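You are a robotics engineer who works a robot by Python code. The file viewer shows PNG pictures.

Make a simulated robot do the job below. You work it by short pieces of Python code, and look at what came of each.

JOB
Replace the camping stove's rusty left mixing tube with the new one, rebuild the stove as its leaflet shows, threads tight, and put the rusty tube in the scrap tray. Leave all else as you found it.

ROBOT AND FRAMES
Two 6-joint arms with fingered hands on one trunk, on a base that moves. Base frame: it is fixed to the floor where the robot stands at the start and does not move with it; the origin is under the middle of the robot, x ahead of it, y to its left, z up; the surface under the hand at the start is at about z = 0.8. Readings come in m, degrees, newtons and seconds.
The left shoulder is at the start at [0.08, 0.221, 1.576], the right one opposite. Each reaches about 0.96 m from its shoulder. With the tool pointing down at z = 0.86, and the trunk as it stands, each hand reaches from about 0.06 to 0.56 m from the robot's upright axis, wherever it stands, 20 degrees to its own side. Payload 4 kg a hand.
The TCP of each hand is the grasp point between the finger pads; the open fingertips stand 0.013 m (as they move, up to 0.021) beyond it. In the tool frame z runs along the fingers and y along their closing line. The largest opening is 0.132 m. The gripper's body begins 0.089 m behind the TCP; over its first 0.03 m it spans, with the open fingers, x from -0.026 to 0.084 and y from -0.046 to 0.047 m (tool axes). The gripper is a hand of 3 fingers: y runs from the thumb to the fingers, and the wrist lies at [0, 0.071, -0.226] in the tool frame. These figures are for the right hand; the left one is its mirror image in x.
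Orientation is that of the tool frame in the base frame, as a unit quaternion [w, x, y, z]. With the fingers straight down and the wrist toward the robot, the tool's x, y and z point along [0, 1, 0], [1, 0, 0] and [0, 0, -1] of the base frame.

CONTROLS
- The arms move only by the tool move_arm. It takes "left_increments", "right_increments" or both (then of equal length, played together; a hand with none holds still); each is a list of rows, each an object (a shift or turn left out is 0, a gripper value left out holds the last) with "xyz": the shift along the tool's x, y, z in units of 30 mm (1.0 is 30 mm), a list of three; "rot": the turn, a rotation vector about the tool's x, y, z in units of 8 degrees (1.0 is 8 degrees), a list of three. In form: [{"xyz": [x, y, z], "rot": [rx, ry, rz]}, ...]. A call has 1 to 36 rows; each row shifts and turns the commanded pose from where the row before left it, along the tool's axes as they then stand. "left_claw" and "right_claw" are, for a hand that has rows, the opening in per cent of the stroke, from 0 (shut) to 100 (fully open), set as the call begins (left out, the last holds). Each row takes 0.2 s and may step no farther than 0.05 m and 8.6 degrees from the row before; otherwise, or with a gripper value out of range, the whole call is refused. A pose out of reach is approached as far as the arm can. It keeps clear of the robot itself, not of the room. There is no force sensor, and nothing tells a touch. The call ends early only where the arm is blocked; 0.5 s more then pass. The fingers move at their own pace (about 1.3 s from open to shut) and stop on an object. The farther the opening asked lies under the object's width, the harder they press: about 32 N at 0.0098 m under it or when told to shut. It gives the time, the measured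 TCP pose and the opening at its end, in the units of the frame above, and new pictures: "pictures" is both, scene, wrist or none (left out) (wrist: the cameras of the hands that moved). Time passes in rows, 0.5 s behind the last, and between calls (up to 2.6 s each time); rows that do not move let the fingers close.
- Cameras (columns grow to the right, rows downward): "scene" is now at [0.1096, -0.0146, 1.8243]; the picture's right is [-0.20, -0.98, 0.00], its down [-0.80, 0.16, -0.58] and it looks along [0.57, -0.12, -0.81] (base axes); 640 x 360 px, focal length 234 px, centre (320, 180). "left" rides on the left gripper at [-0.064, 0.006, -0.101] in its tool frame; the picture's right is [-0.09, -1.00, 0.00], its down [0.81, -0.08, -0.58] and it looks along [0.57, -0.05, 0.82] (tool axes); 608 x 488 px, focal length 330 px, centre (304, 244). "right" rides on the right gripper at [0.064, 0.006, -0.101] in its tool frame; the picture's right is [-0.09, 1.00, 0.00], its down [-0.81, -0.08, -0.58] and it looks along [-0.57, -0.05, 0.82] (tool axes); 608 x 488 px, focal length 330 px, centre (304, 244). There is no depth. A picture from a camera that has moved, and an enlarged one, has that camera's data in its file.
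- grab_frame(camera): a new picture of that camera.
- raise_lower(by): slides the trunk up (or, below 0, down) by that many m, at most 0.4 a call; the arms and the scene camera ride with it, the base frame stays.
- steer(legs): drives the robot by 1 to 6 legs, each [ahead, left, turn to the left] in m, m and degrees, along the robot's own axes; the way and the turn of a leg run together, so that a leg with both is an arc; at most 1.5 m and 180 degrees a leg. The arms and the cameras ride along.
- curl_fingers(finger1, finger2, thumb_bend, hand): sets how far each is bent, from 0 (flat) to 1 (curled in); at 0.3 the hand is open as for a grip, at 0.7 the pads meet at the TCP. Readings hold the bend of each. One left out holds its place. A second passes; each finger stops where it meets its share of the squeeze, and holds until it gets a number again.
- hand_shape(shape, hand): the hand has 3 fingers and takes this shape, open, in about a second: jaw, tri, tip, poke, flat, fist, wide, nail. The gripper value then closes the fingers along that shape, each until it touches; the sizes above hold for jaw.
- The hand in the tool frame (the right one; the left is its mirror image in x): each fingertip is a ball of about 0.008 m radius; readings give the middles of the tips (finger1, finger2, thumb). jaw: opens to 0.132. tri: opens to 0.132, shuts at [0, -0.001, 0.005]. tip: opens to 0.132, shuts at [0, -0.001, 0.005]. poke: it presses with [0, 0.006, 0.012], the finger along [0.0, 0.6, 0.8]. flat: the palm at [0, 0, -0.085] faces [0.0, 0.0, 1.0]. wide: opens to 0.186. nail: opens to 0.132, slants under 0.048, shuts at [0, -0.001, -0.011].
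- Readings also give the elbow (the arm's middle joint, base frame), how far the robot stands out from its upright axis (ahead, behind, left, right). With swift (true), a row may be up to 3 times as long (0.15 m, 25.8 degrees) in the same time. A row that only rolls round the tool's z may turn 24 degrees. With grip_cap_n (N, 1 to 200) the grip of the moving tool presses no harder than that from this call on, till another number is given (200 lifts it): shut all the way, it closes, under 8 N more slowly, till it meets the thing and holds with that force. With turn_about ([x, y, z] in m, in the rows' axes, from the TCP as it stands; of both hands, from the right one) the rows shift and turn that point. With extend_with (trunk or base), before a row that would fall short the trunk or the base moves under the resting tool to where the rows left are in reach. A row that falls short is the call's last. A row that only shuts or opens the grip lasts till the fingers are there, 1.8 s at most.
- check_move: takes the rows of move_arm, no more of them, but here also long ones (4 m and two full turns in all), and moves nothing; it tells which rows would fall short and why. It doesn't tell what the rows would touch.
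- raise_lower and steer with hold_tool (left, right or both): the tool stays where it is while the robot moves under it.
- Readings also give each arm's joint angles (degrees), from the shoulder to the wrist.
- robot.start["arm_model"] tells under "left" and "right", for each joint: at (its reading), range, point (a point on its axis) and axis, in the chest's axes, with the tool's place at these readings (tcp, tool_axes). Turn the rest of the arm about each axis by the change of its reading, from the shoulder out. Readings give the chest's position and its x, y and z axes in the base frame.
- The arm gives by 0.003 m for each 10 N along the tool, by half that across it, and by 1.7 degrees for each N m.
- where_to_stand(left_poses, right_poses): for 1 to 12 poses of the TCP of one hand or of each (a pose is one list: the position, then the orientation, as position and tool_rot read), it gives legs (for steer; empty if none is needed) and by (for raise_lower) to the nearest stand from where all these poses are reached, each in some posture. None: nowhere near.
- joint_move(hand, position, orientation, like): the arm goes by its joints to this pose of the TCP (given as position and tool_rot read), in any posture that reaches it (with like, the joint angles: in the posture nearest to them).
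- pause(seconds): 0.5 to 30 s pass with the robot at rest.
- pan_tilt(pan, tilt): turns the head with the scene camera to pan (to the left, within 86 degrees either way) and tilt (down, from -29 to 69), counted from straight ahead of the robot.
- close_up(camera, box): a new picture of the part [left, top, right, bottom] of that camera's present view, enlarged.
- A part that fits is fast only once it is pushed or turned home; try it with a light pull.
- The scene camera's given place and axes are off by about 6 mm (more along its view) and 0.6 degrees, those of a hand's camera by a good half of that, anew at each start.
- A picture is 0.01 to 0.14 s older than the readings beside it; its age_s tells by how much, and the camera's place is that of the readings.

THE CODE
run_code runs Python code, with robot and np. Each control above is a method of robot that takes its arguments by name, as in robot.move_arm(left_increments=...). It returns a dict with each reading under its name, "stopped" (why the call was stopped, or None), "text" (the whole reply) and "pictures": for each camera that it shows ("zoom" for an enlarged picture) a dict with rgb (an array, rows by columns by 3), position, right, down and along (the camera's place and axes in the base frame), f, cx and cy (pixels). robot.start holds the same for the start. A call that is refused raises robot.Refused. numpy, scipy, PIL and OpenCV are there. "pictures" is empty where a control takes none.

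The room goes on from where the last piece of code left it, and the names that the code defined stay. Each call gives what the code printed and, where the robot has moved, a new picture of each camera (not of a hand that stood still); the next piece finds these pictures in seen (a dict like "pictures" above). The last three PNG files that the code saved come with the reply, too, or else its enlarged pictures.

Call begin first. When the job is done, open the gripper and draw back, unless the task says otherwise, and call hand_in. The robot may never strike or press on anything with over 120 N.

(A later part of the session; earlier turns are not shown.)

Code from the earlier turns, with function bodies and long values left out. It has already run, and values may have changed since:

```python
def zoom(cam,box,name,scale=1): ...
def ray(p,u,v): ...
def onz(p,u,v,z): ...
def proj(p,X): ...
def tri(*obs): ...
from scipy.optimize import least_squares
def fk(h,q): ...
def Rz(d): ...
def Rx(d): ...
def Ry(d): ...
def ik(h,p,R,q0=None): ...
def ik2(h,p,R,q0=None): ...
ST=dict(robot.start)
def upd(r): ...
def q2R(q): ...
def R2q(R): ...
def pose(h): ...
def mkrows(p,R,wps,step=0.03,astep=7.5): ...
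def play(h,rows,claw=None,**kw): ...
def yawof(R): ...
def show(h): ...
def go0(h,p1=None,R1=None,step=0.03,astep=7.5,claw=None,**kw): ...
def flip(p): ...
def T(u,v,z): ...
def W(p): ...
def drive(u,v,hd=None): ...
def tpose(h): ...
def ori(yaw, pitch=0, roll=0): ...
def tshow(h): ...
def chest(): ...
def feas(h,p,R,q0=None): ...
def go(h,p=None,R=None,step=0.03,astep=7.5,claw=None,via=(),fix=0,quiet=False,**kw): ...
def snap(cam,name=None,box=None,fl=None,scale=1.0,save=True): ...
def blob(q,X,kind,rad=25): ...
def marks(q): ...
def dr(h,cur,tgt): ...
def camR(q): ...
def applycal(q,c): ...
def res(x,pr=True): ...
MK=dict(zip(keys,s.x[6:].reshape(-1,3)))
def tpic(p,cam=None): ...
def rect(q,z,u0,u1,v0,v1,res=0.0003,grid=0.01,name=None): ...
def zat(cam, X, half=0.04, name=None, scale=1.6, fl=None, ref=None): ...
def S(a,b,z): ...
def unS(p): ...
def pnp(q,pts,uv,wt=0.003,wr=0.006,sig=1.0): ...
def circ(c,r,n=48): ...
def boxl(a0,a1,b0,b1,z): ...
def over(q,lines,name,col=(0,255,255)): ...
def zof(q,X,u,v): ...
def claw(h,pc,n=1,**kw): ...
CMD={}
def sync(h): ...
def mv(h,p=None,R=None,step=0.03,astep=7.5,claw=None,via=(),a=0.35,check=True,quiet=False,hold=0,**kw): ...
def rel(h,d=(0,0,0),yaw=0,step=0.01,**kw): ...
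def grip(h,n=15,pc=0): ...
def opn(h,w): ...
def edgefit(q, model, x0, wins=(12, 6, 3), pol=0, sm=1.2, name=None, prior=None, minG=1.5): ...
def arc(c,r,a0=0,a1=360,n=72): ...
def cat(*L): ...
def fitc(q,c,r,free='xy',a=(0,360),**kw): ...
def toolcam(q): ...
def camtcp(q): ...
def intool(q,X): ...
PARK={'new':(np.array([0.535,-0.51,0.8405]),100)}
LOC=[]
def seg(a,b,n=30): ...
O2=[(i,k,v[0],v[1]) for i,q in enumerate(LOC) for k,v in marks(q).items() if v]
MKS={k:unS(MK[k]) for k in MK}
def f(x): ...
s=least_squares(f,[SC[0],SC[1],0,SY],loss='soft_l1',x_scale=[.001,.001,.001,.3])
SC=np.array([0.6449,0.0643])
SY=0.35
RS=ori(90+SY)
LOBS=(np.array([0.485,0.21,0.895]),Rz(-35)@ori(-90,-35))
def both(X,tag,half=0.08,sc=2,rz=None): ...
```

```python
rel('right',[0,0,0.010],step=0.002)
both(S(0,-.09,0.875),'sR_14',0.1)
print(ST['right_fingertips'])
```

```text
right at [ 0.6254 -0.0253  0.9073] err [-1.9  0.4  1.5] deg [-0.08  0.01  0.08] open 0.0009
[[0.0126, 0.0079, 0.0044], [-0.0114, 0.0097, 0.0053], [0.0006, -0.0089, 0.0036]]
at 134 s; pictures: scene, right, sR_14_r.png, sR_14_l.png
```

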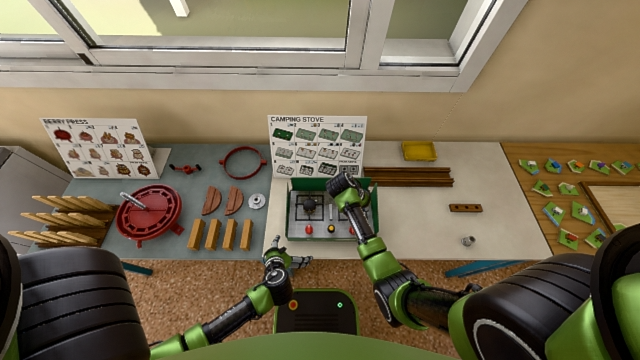

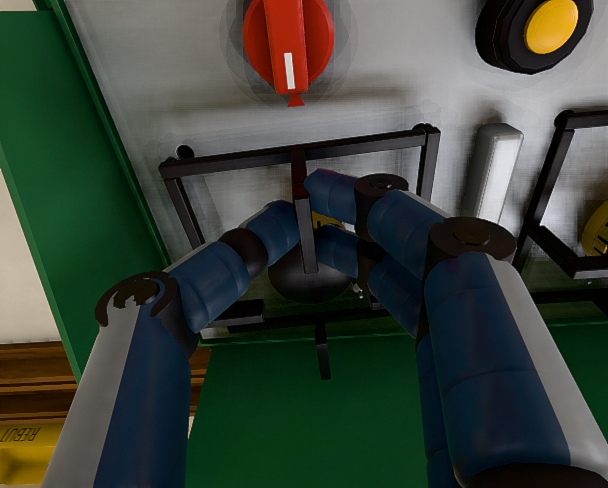

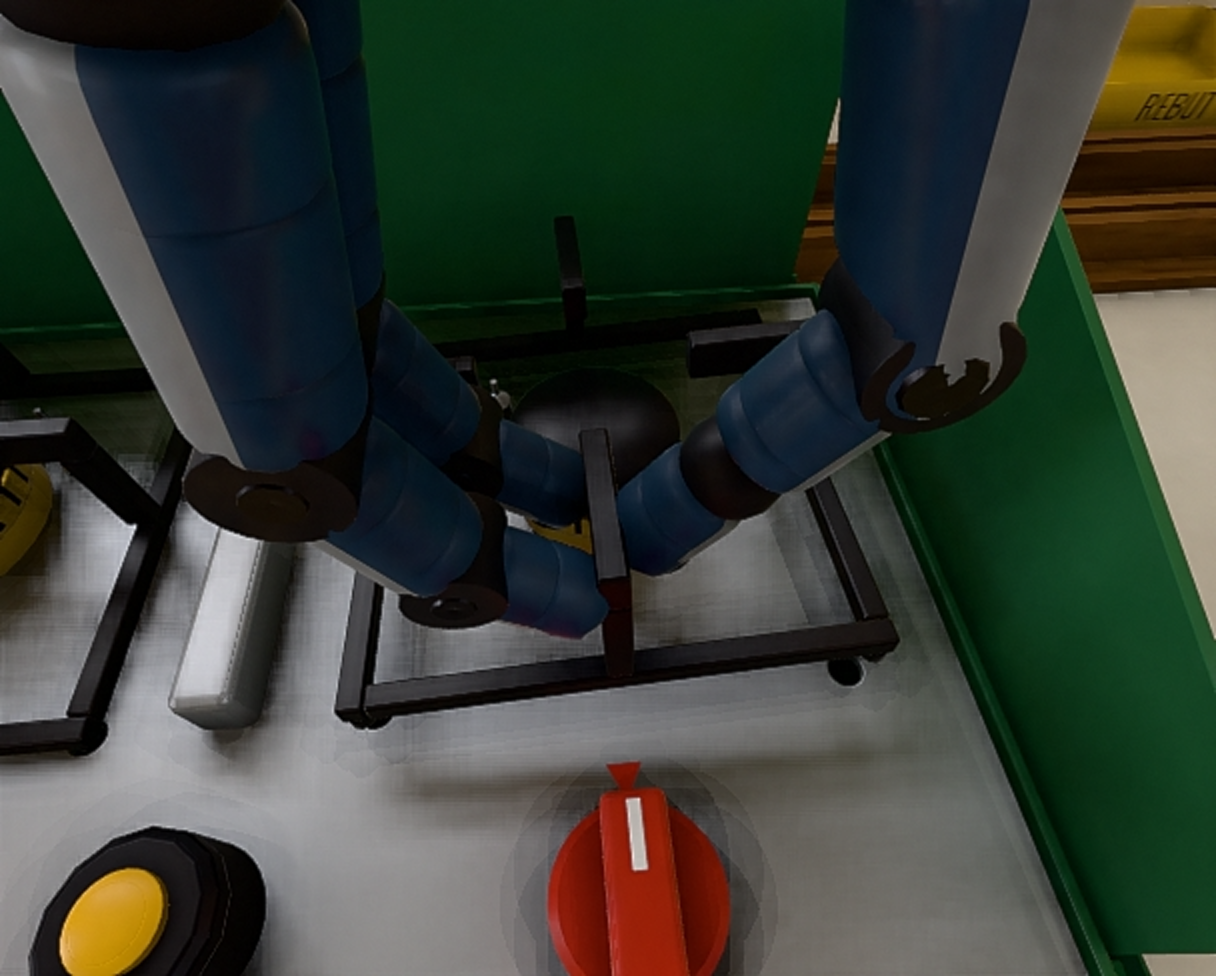

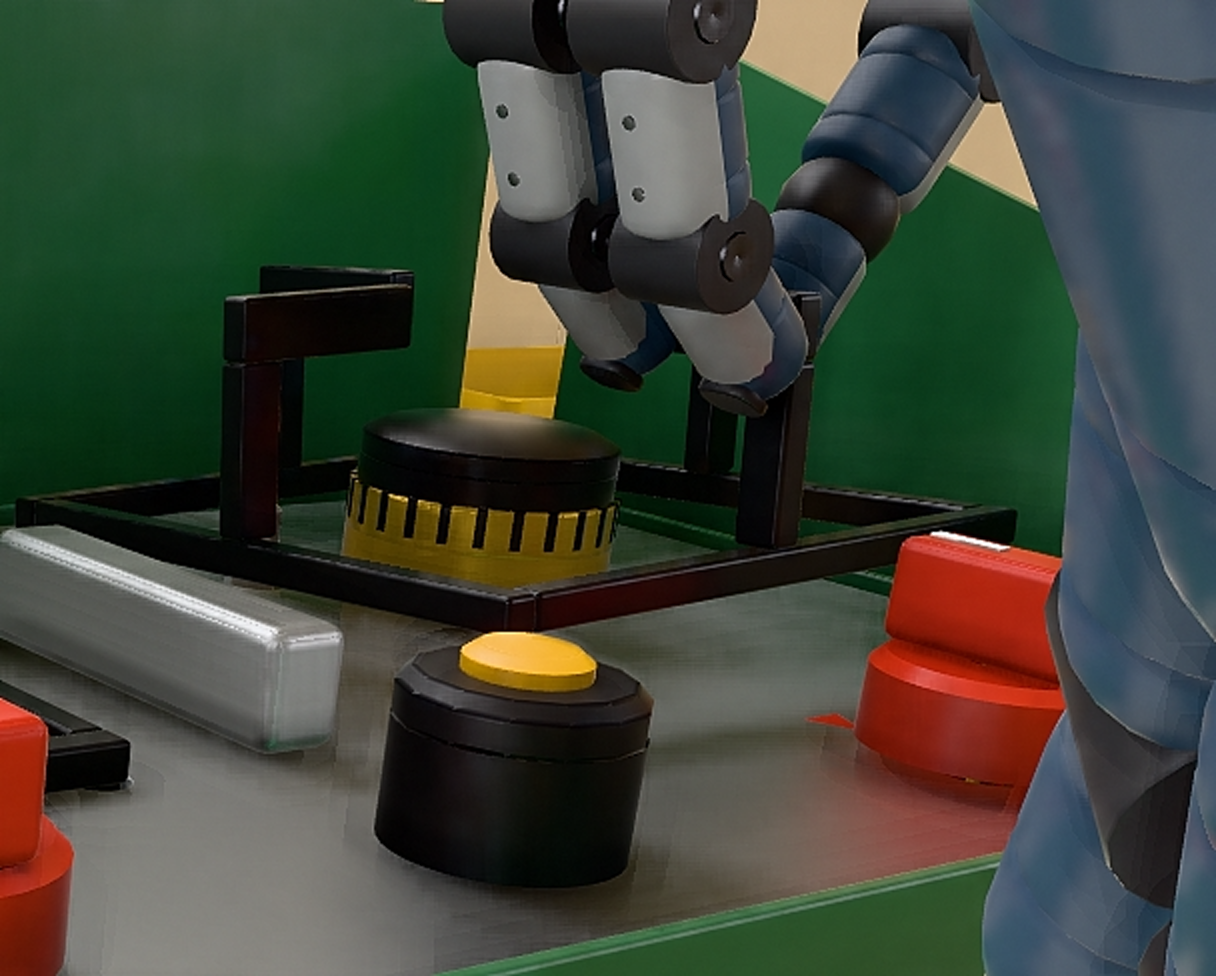

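```python
grip('right',40)
rel('right',[0,0,0.015],step=0.003)
zat('left',S(0.02,-.09,0.885),0.11,'a',2)
rel('right',[0,0,0.015],step=0.004)
both(S(0.02,-.09,0.895),'sR_44',0.11)
```

```text
right grip open 0.0008 [0.7, 0.7, 0.71] [[0.0126, 0.0079, 0.0044], [-0.0114, 0.0097, 0.0053], [-0.0007, -0.0083, 0.0041]]
right at [ 0.626  -0.0266  0.9213] err [-1.4 -1.   0.5] deg [-0.42  0.04  0.08] open 0.0009
right at [ 0.6259 -0.0266  0.9362] err [-1.5 -0.9  0.4] deg [-0.42  0.04  0.08] open 0.0008
at 138 s; pictures: scene, right, a.png, sR_44_r.png, sR_44_l.png
```

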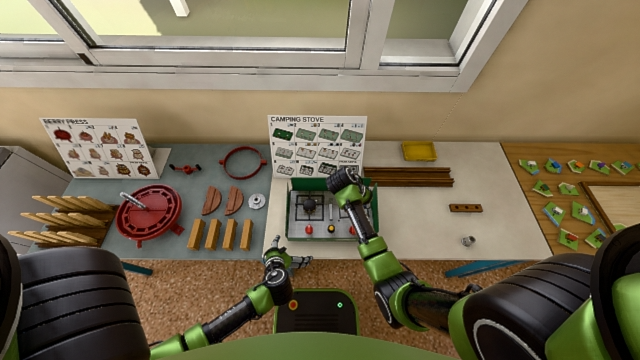

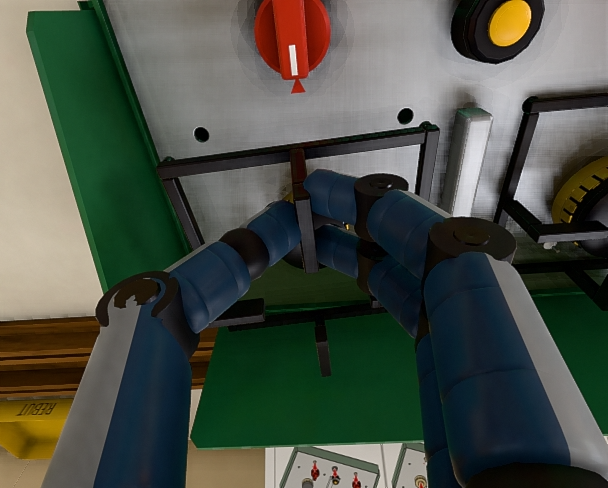

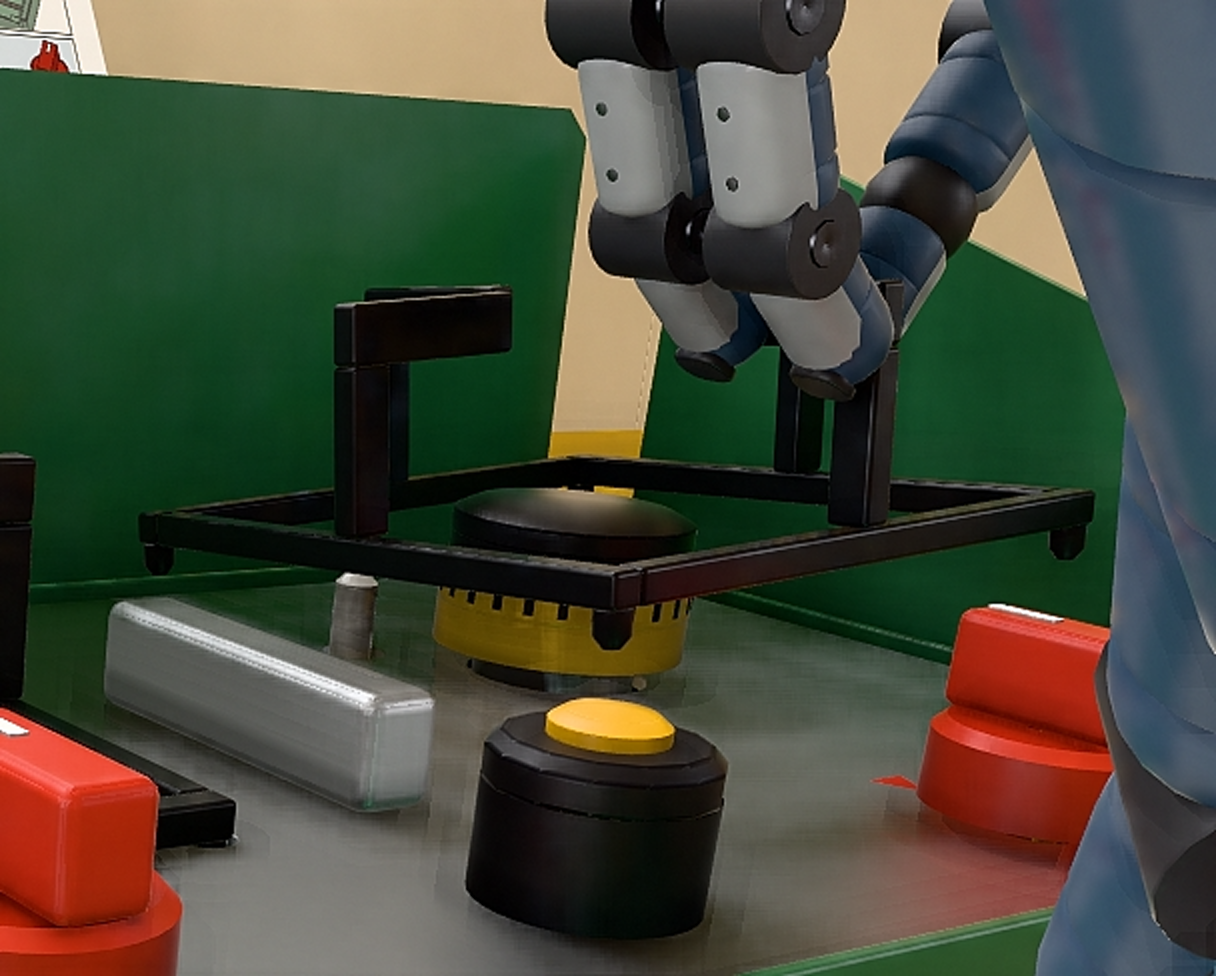

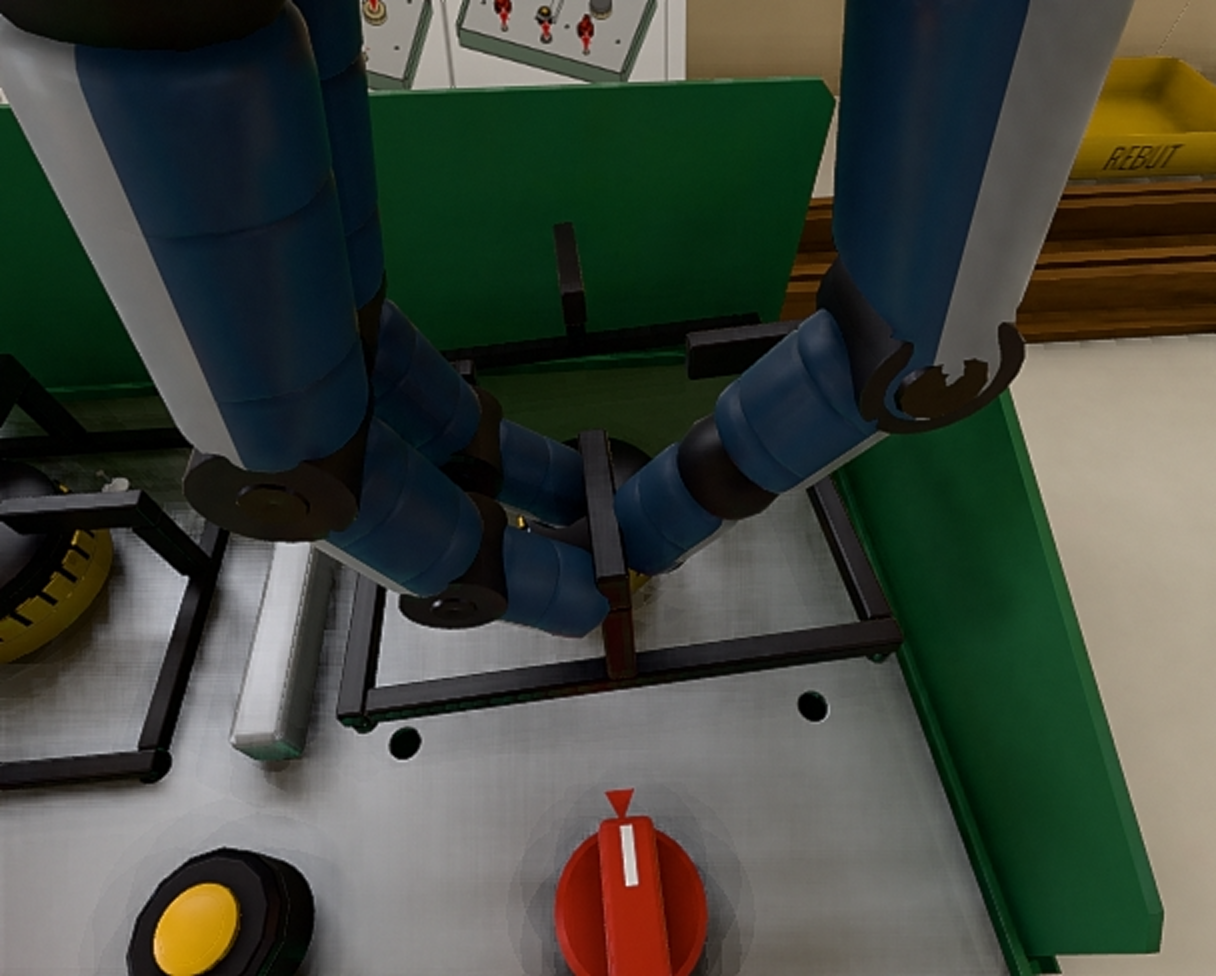

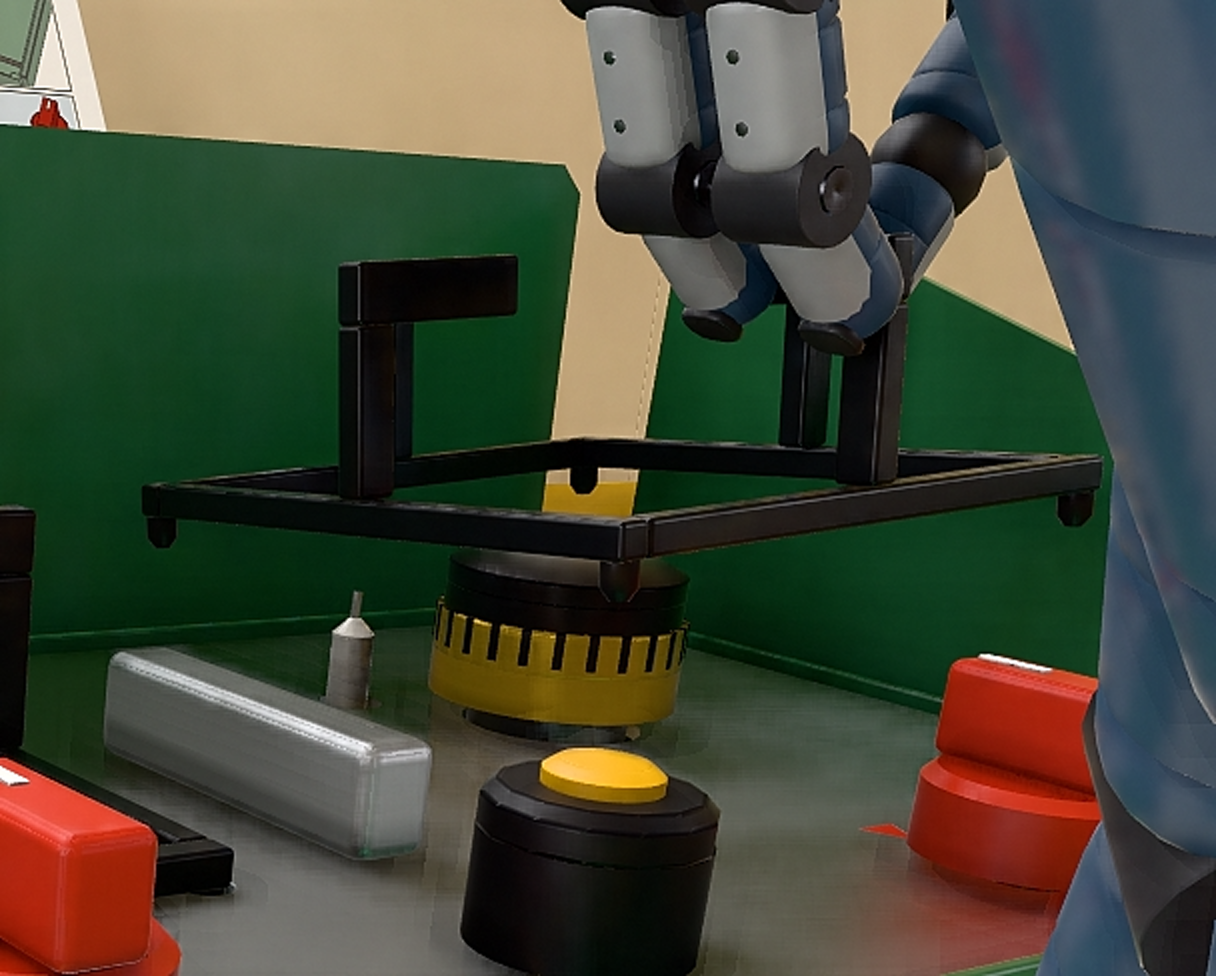

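```python
p=CMD['right'][0]
print(feas('right',[p[0]-.01,p[1],1.025],ori(100)))
mv('right',[p[0]-0.01,p[1],0.975],RS,step=0.012)
mv('right',[p[0]-0.02,p[1],1.025],ori(100),step=0.012,astep=3)
mv('right',[0.62,-0.23,1.025],ori(100),step=0.02)
mv('right',[0.68,-0.23,0.875],ori(90),step=0.02,astep=3)
snap('right','a',scale=1.5)
```

```text
(array([ -21.,    2.,  108.,  -43., -112.,  -94.]), 0.0)
right at [ 0.6161 -0.026   0.9753] err [-1.2 -0.4  0.3] deg [-0.34  0.03  0.12] open 0.0008
right at [ 0.6055 -0.0251  1.0258] err [-1.8  0.5  0.8] deg [-0.11  0.11 -0.16] open 0.0008
right at [ 0.6182 -0.2321  1.0274] err [-1.8 -2.1  2.4] deg [ 0.23 -0.   -0.05] open 0.0008
right at [ 0.6799 -0.2308  0.8746] err [-0.1 -0.8 -0.4] deg [ 0.09 -0.24 -0.1 ] open 0.001
at 146 s; pictures: scene, right, a.png
```

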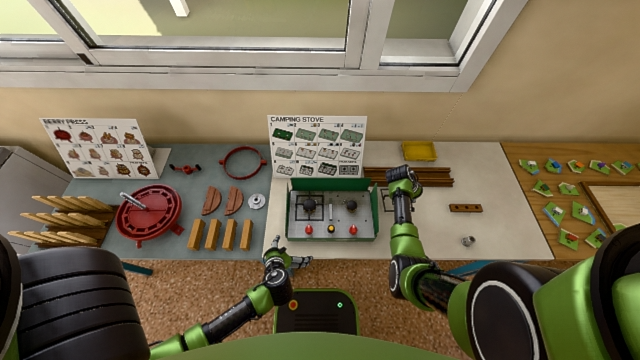

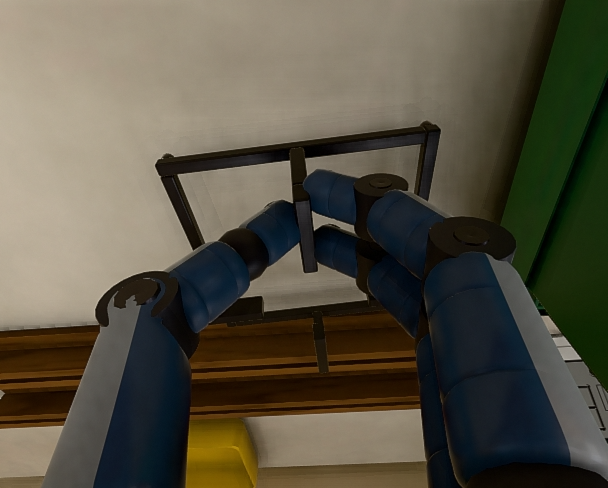

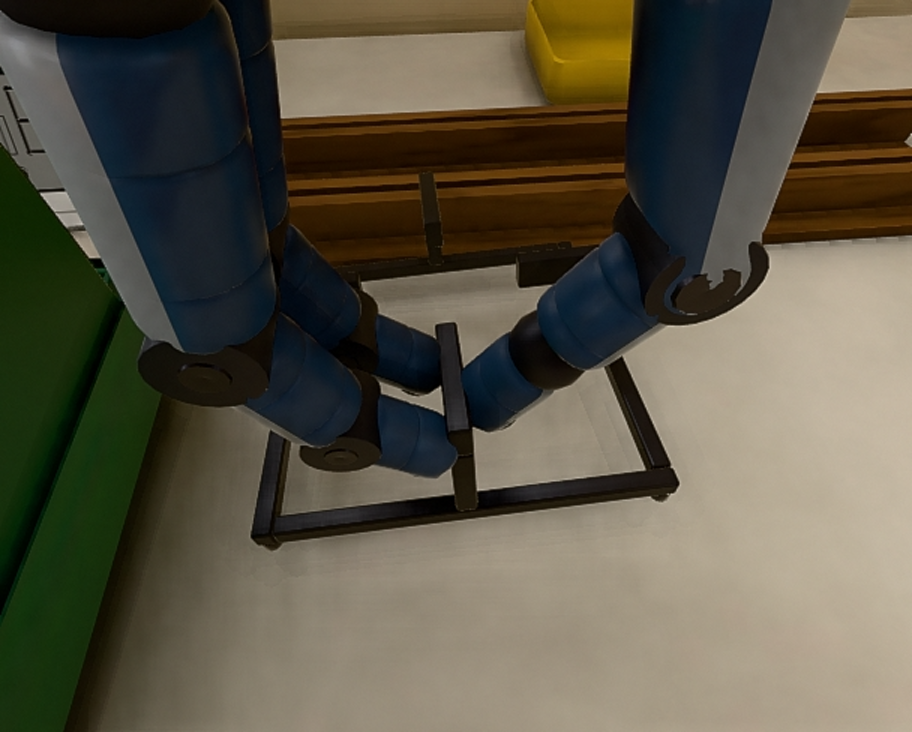

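```python
rel('right',[0,0,-0.0235],step=0.003)
snap('right','sR_down',scale=1.5)
PARK['sR']=(CMD['right'][0].copy(),90)
opn('right',0.027)
snap('right','sR_rel',scale=1.5)
rel('right',[0,0,0.03],step=0.01)
mv('right',[0.64,-0.22,1.0],ori(100))
LOBS2=(np.array([0.47,0.29,0.895]),Rz(-38)@ori(-90,-35))
mv('left',*LOBS2)
mv('right',S(-.018,.09,0.94),RS,via=[([0.63,0.0,0.99],ori(105))])
mv('right',S(-.017,.09,0.905),RS,step=0.015)
snap('right','a',scale=2)
```

```text
right at [ 0.6808 -0.2303  0.8501] err [ 0.8 -0.  -1.3] deg [ 0.18 -0.17 -0.07] open 0.001
right open 0.027
right at [ 0.6799 -0.23    0.8798] err [-0.   0.3 -1.6] deg [0.09 0.19 0.05] open 0.0277
right at [ 0.64   -0.2182  0.9984] err [-0.   1.8 -1.6] deg [-0.11  0.   -0.05] open 0.0277
left at [0.4693 0.2881 0.8937] err [-0.7 -1.9 -1.3] deg [-0.06 -0.01 -0.14] open 0.1321
right at [0.626  0.1545 0.9394] err [-0.3  0.3 -0.6] deg [-0.12 -0.1   0.  ] open 0.0277
right at [0.6275 0.155  0.9045] err [ 0.1  0.8 -0.5] deg [-0.23  0.02  0.  ] open 0.0277
at 159 s; pictures: scene, right, left, sR_down.png, sR_rel.png, a.png
```

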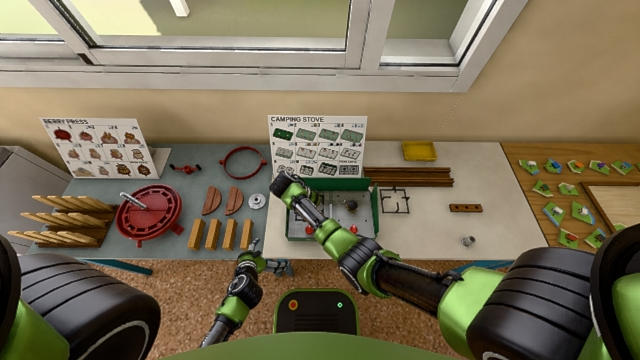

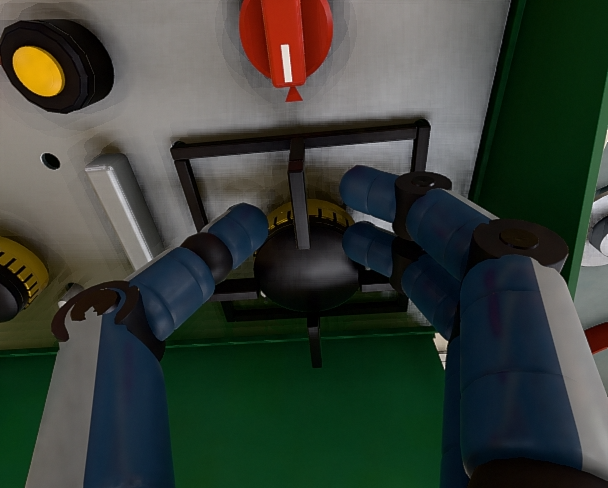

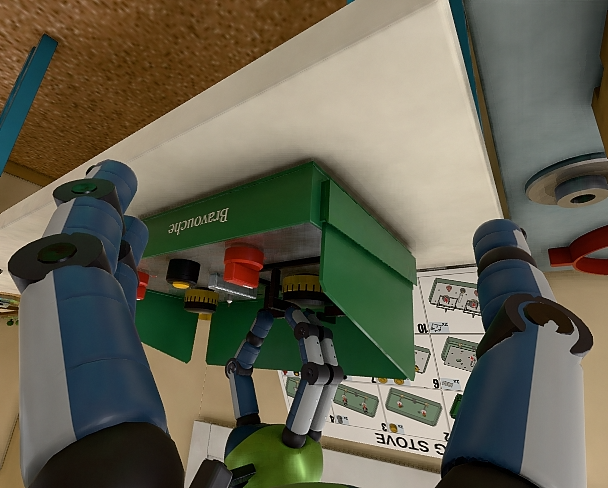

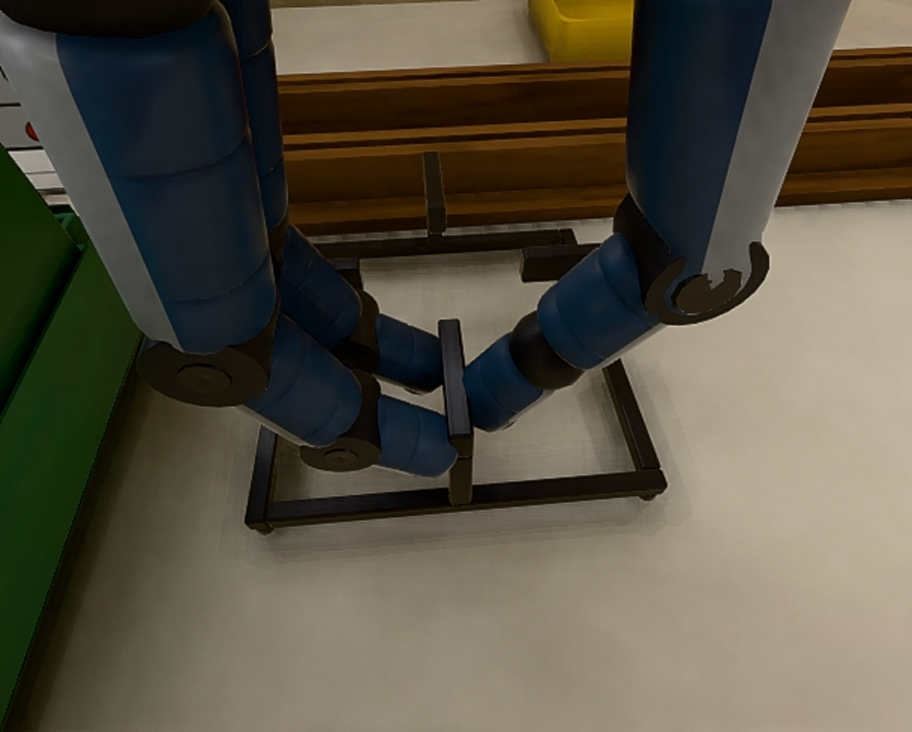

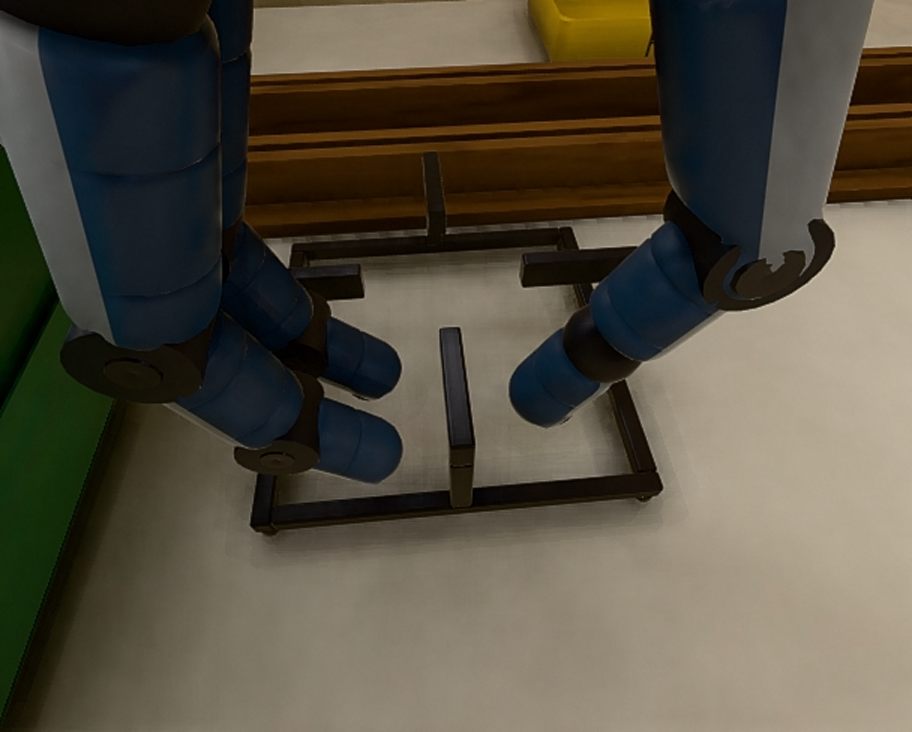

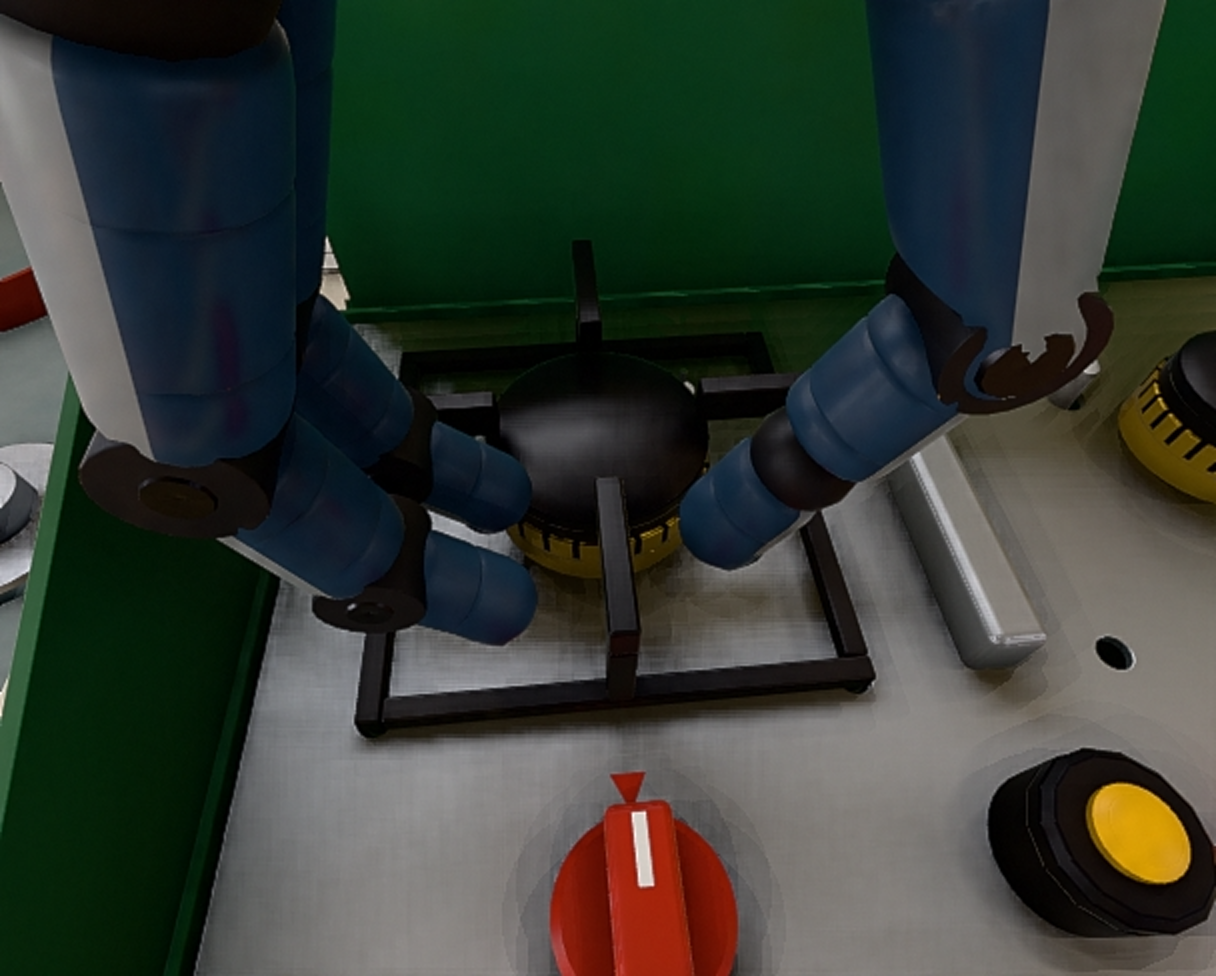

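```python
rel('right',[0,-0.0015,-0.011],step=0.005)
snap('right','sL_open',scale=2,save=False)
grip('right',40)
snap('right','sL_grip',scale=2)
rel('right',[0,0,0.012],step=0.002)
snap('right','sL_12',scale=2,save=False)
rel('right',[0,0,0.03],step=0.004)
both(S(0.02,.09,0.895),'sL_42',0.1)
```

```text
right at [0.6269 0.1546 0.8952] err [-0.5  1.6  1.4] deg [-0.25  0.14  0.  ] open 0.0277
right grip open 0.0034 [0.7, 0.7, 0.69] [[0.0119, 0.0081, 0.0057], [-0.012, 0.0084, 0.0049], [-0.0004, -0.008, 0.0032]]
right at [0.6284 0.1549 0.9052] err [ 1.   1.9 -0.6] deg [-0.14  0.13 -0.11] open 0.0029
right at [0.6285 0.1526 0.9355] err [ 1.1 -0.4 -0.3] deg [-0.13  0.24  0.  ] open 0.0034
at 166 s; pictures: scene, right, sL_grip.png, sL_42_r.png, sL_42_l.png
```

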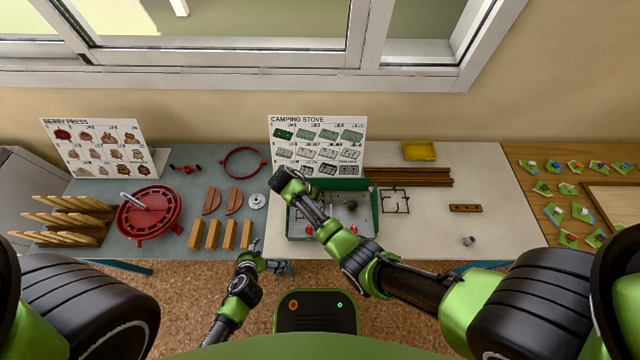

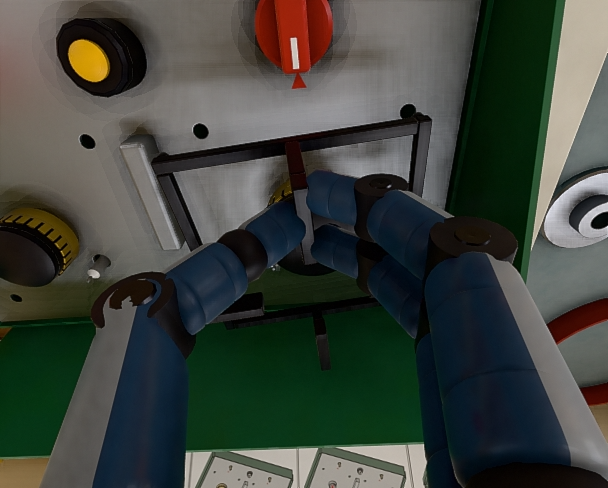

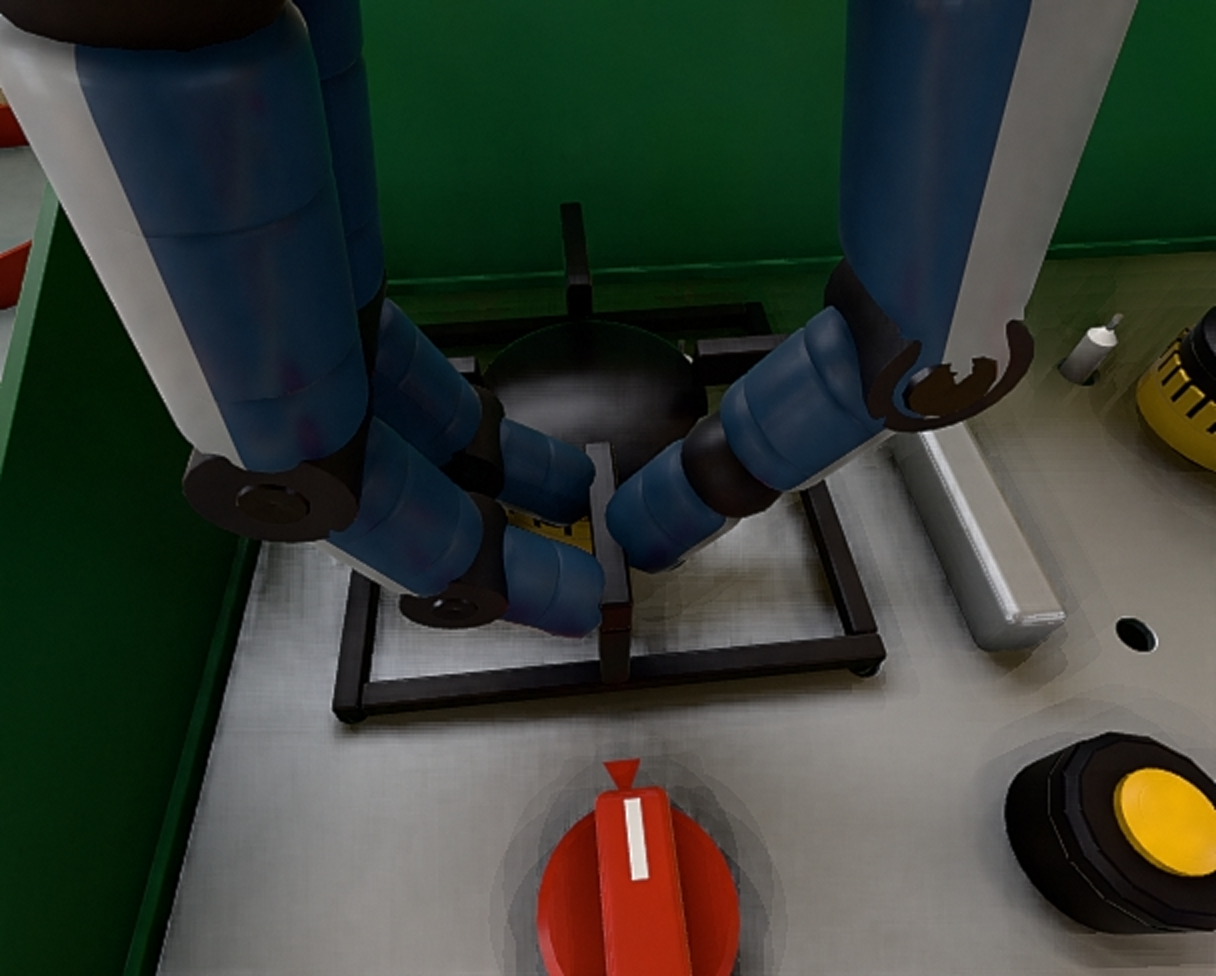

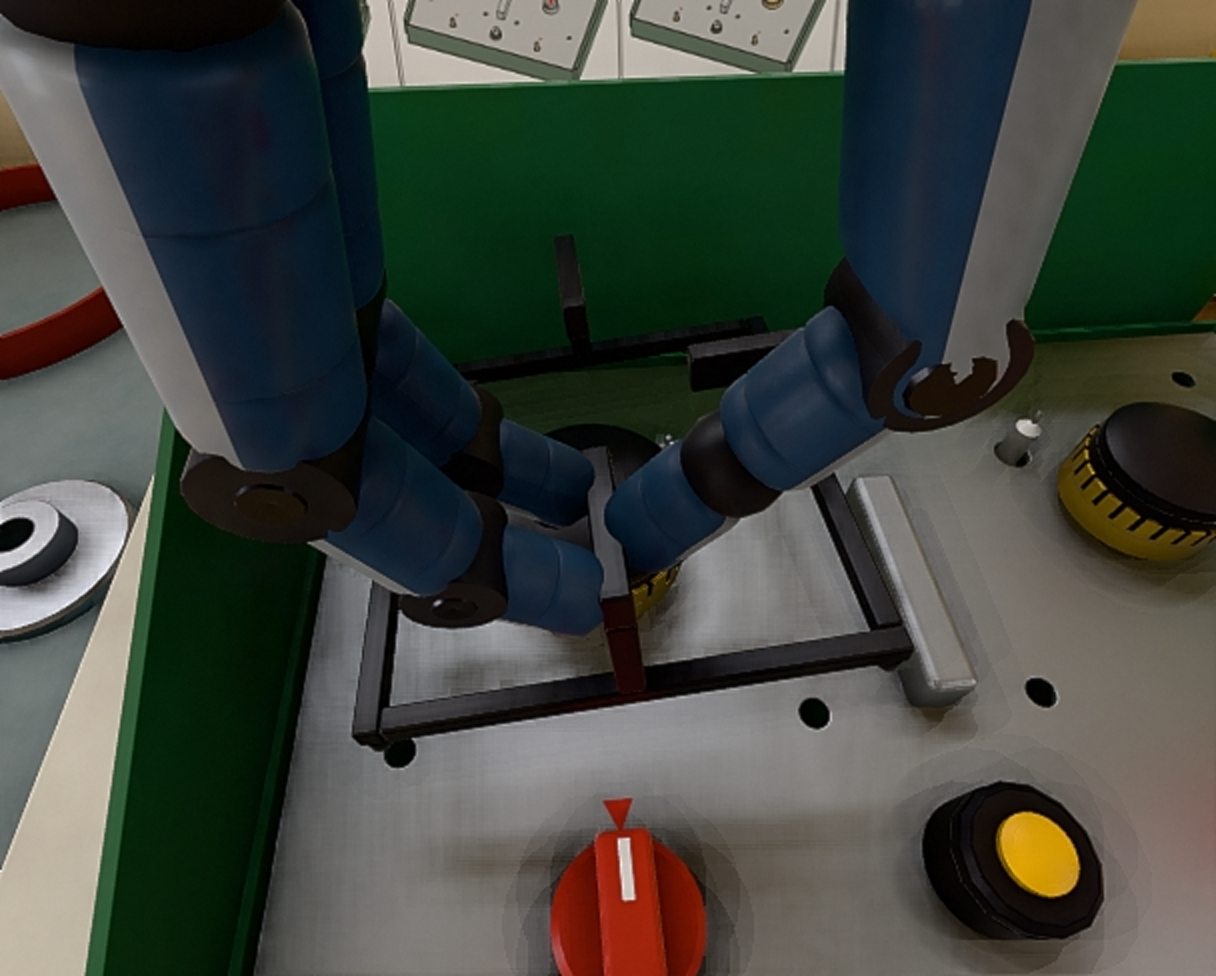

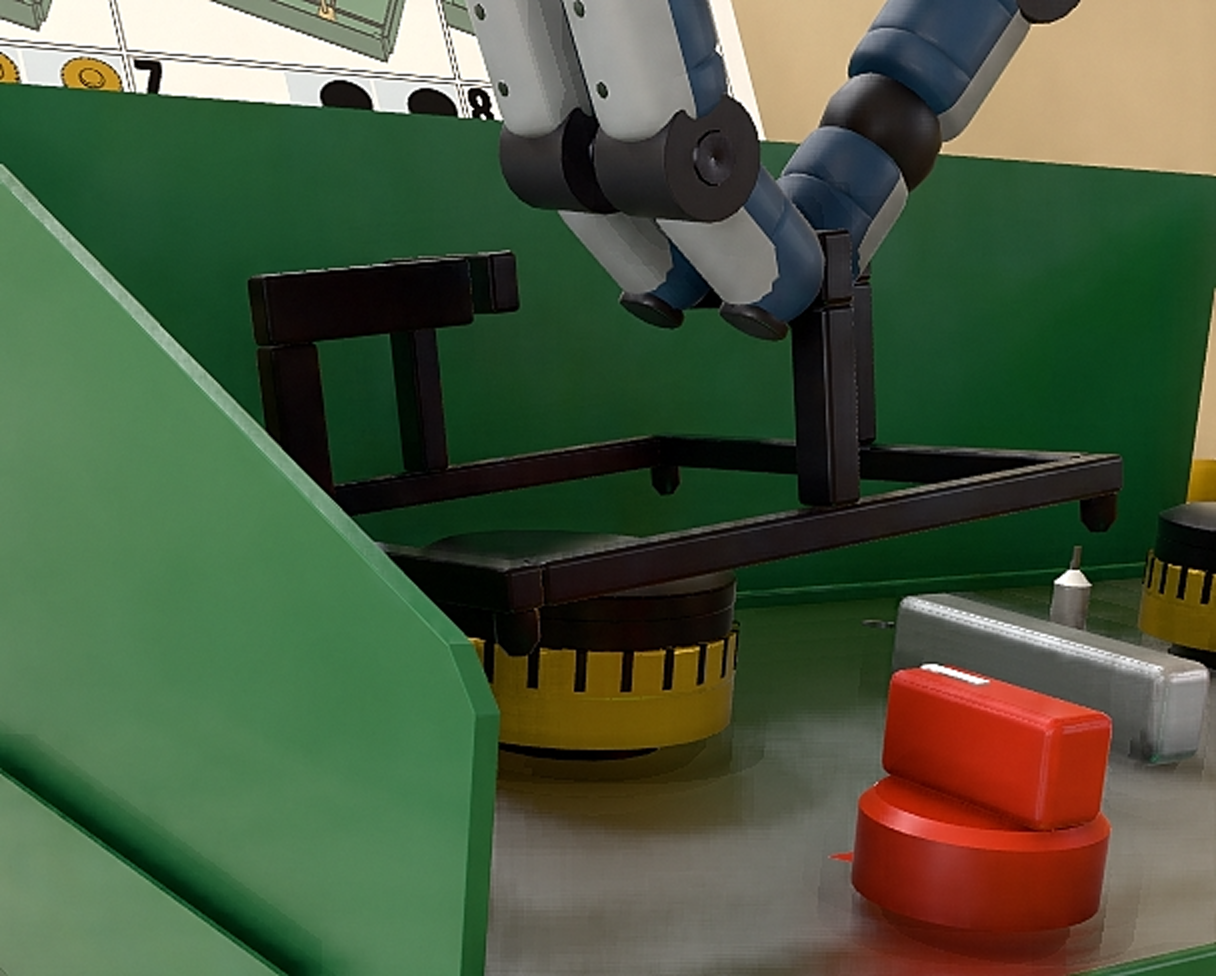

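```python
p=CMD['right'][0]
mv('right',[p[0]-0.01,p[1]-0.01,0.955],RS,step=0.008)
mv('right',[0.607,-0.0,1.025],ori(102),via=[([0.61,0.08,0.975],ori(98))],step=0.015,astep=3)
mv('right',[0.62,-0.30,1.025],ori(100),step=0.02)
mv('right',[0.68,-0.375,0.885],ori(90),via=[([0.66,-0.375,0.97],ori(90))],step=0.02,astep=3)
snap('right','a',scale=1.5)
rel('right',[0,0,-0.0335],step=0.003)
snap('right','sL_down',scale=1.5)
PARK['sL']=(CMD['right'][0].copy(),90)
opn('right',0.027)
snap('right','sL_rel',scale=1.5)
rel('right',[0,0,0.04],step=0.01)
```

```text
Traceback (most recent call last):
  File "code36", line 3, in <module>
    mv('right',[p[0]-0.01,p[1]-0.01,0.955],RS,step=0.008)
    ~~^^^^^^^^^^^^^^^^^^^^^^^^^^^^^^^^^^^^^^^^^^^^^^^^^^^
  File "code23", line 12, in mv
    if f[1]>0.3: raise RuntimeError('not reachable %s yaw %.0f %s'%(w[0],yawof(w[1]),f))
                 ^^^^^^^^^^^^^^^^^^^^^^^^^^^^^^^^^^^^^^^^^^^^^^^^^^^^^^^^^^^^^^^^^^^^^^^
RuntimeError: not reachable [0.6174 0.143  0.955 ] yaw 90 (array([ -40.,   15.,   79.,  -34., -115.,  -60.]), 0.97)
at 166 s; pictures: none, as the robot has not moved
```

```python
mv('right',[p[0]-0.012,p[1]-0.015,0.955],ori(97),step=0.008,astep=2)
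mv('right',[0.607,-0.01,1.025],ori(104),via=[([0.61,0.07,0.975],ori(102))],step=0.015,astep=3)
mv('right',[0.62,-0.30,1.025],ori(100),step=0.02)
mv('right',[0.68,-0.375,0.885],ori(90),via=[([0.66,-0.375,0.97],ori(90))],step=0.02,astep=3)
snap('right','a',scale=1.5)
rel('right',[0,0,-0.0335],step=0.003)
snap('right','sL_down',scale=1.5)
PARK['sL']=(CMD['right'][0].copy(),90)
opn('right',0.027)
snap('right','sL_rel',scale=1.5)
rel('right',[0,0,0.04],step=0.01)
```

```text
right at [0.6159 0.1373 0.9532] err [ 0.6 -0.7 -1.8] deg [-0.23 -0.11 -0.06] open 0.0034
right at [ 0.6069 -0.0108  1.0244] err [-0.1 -0.8 -0.6] deg [ 0.12 -0.11 -0.07] open 0.0033
right at [ 0.6185 -0.3001  1.0241] err [-1.5 -0.1 -0.9] deg [0.11 0.11 0.31] open 0.0033
right at [ 0.6827 -0.3742  0.8819] err [ 2.7  0.8 -3.1] deg [0.   0.   0.13] open 0.0027
right at [ 0.6819 -0.3756  0.85  ] err [ 0.9 -0.9 -0.4] deg [-0.12 -0.1   0.31] open 0.003
right open 0.0281
right at [ 0.6809 -0.3744  0.8905] err [-0.1  0.3  0.1] deg [-0.24 -0.09  0.2 ] open 0.0282
at 183 s; pictures: scene, right, a.png, sL_down.png, sL_rel.png
```

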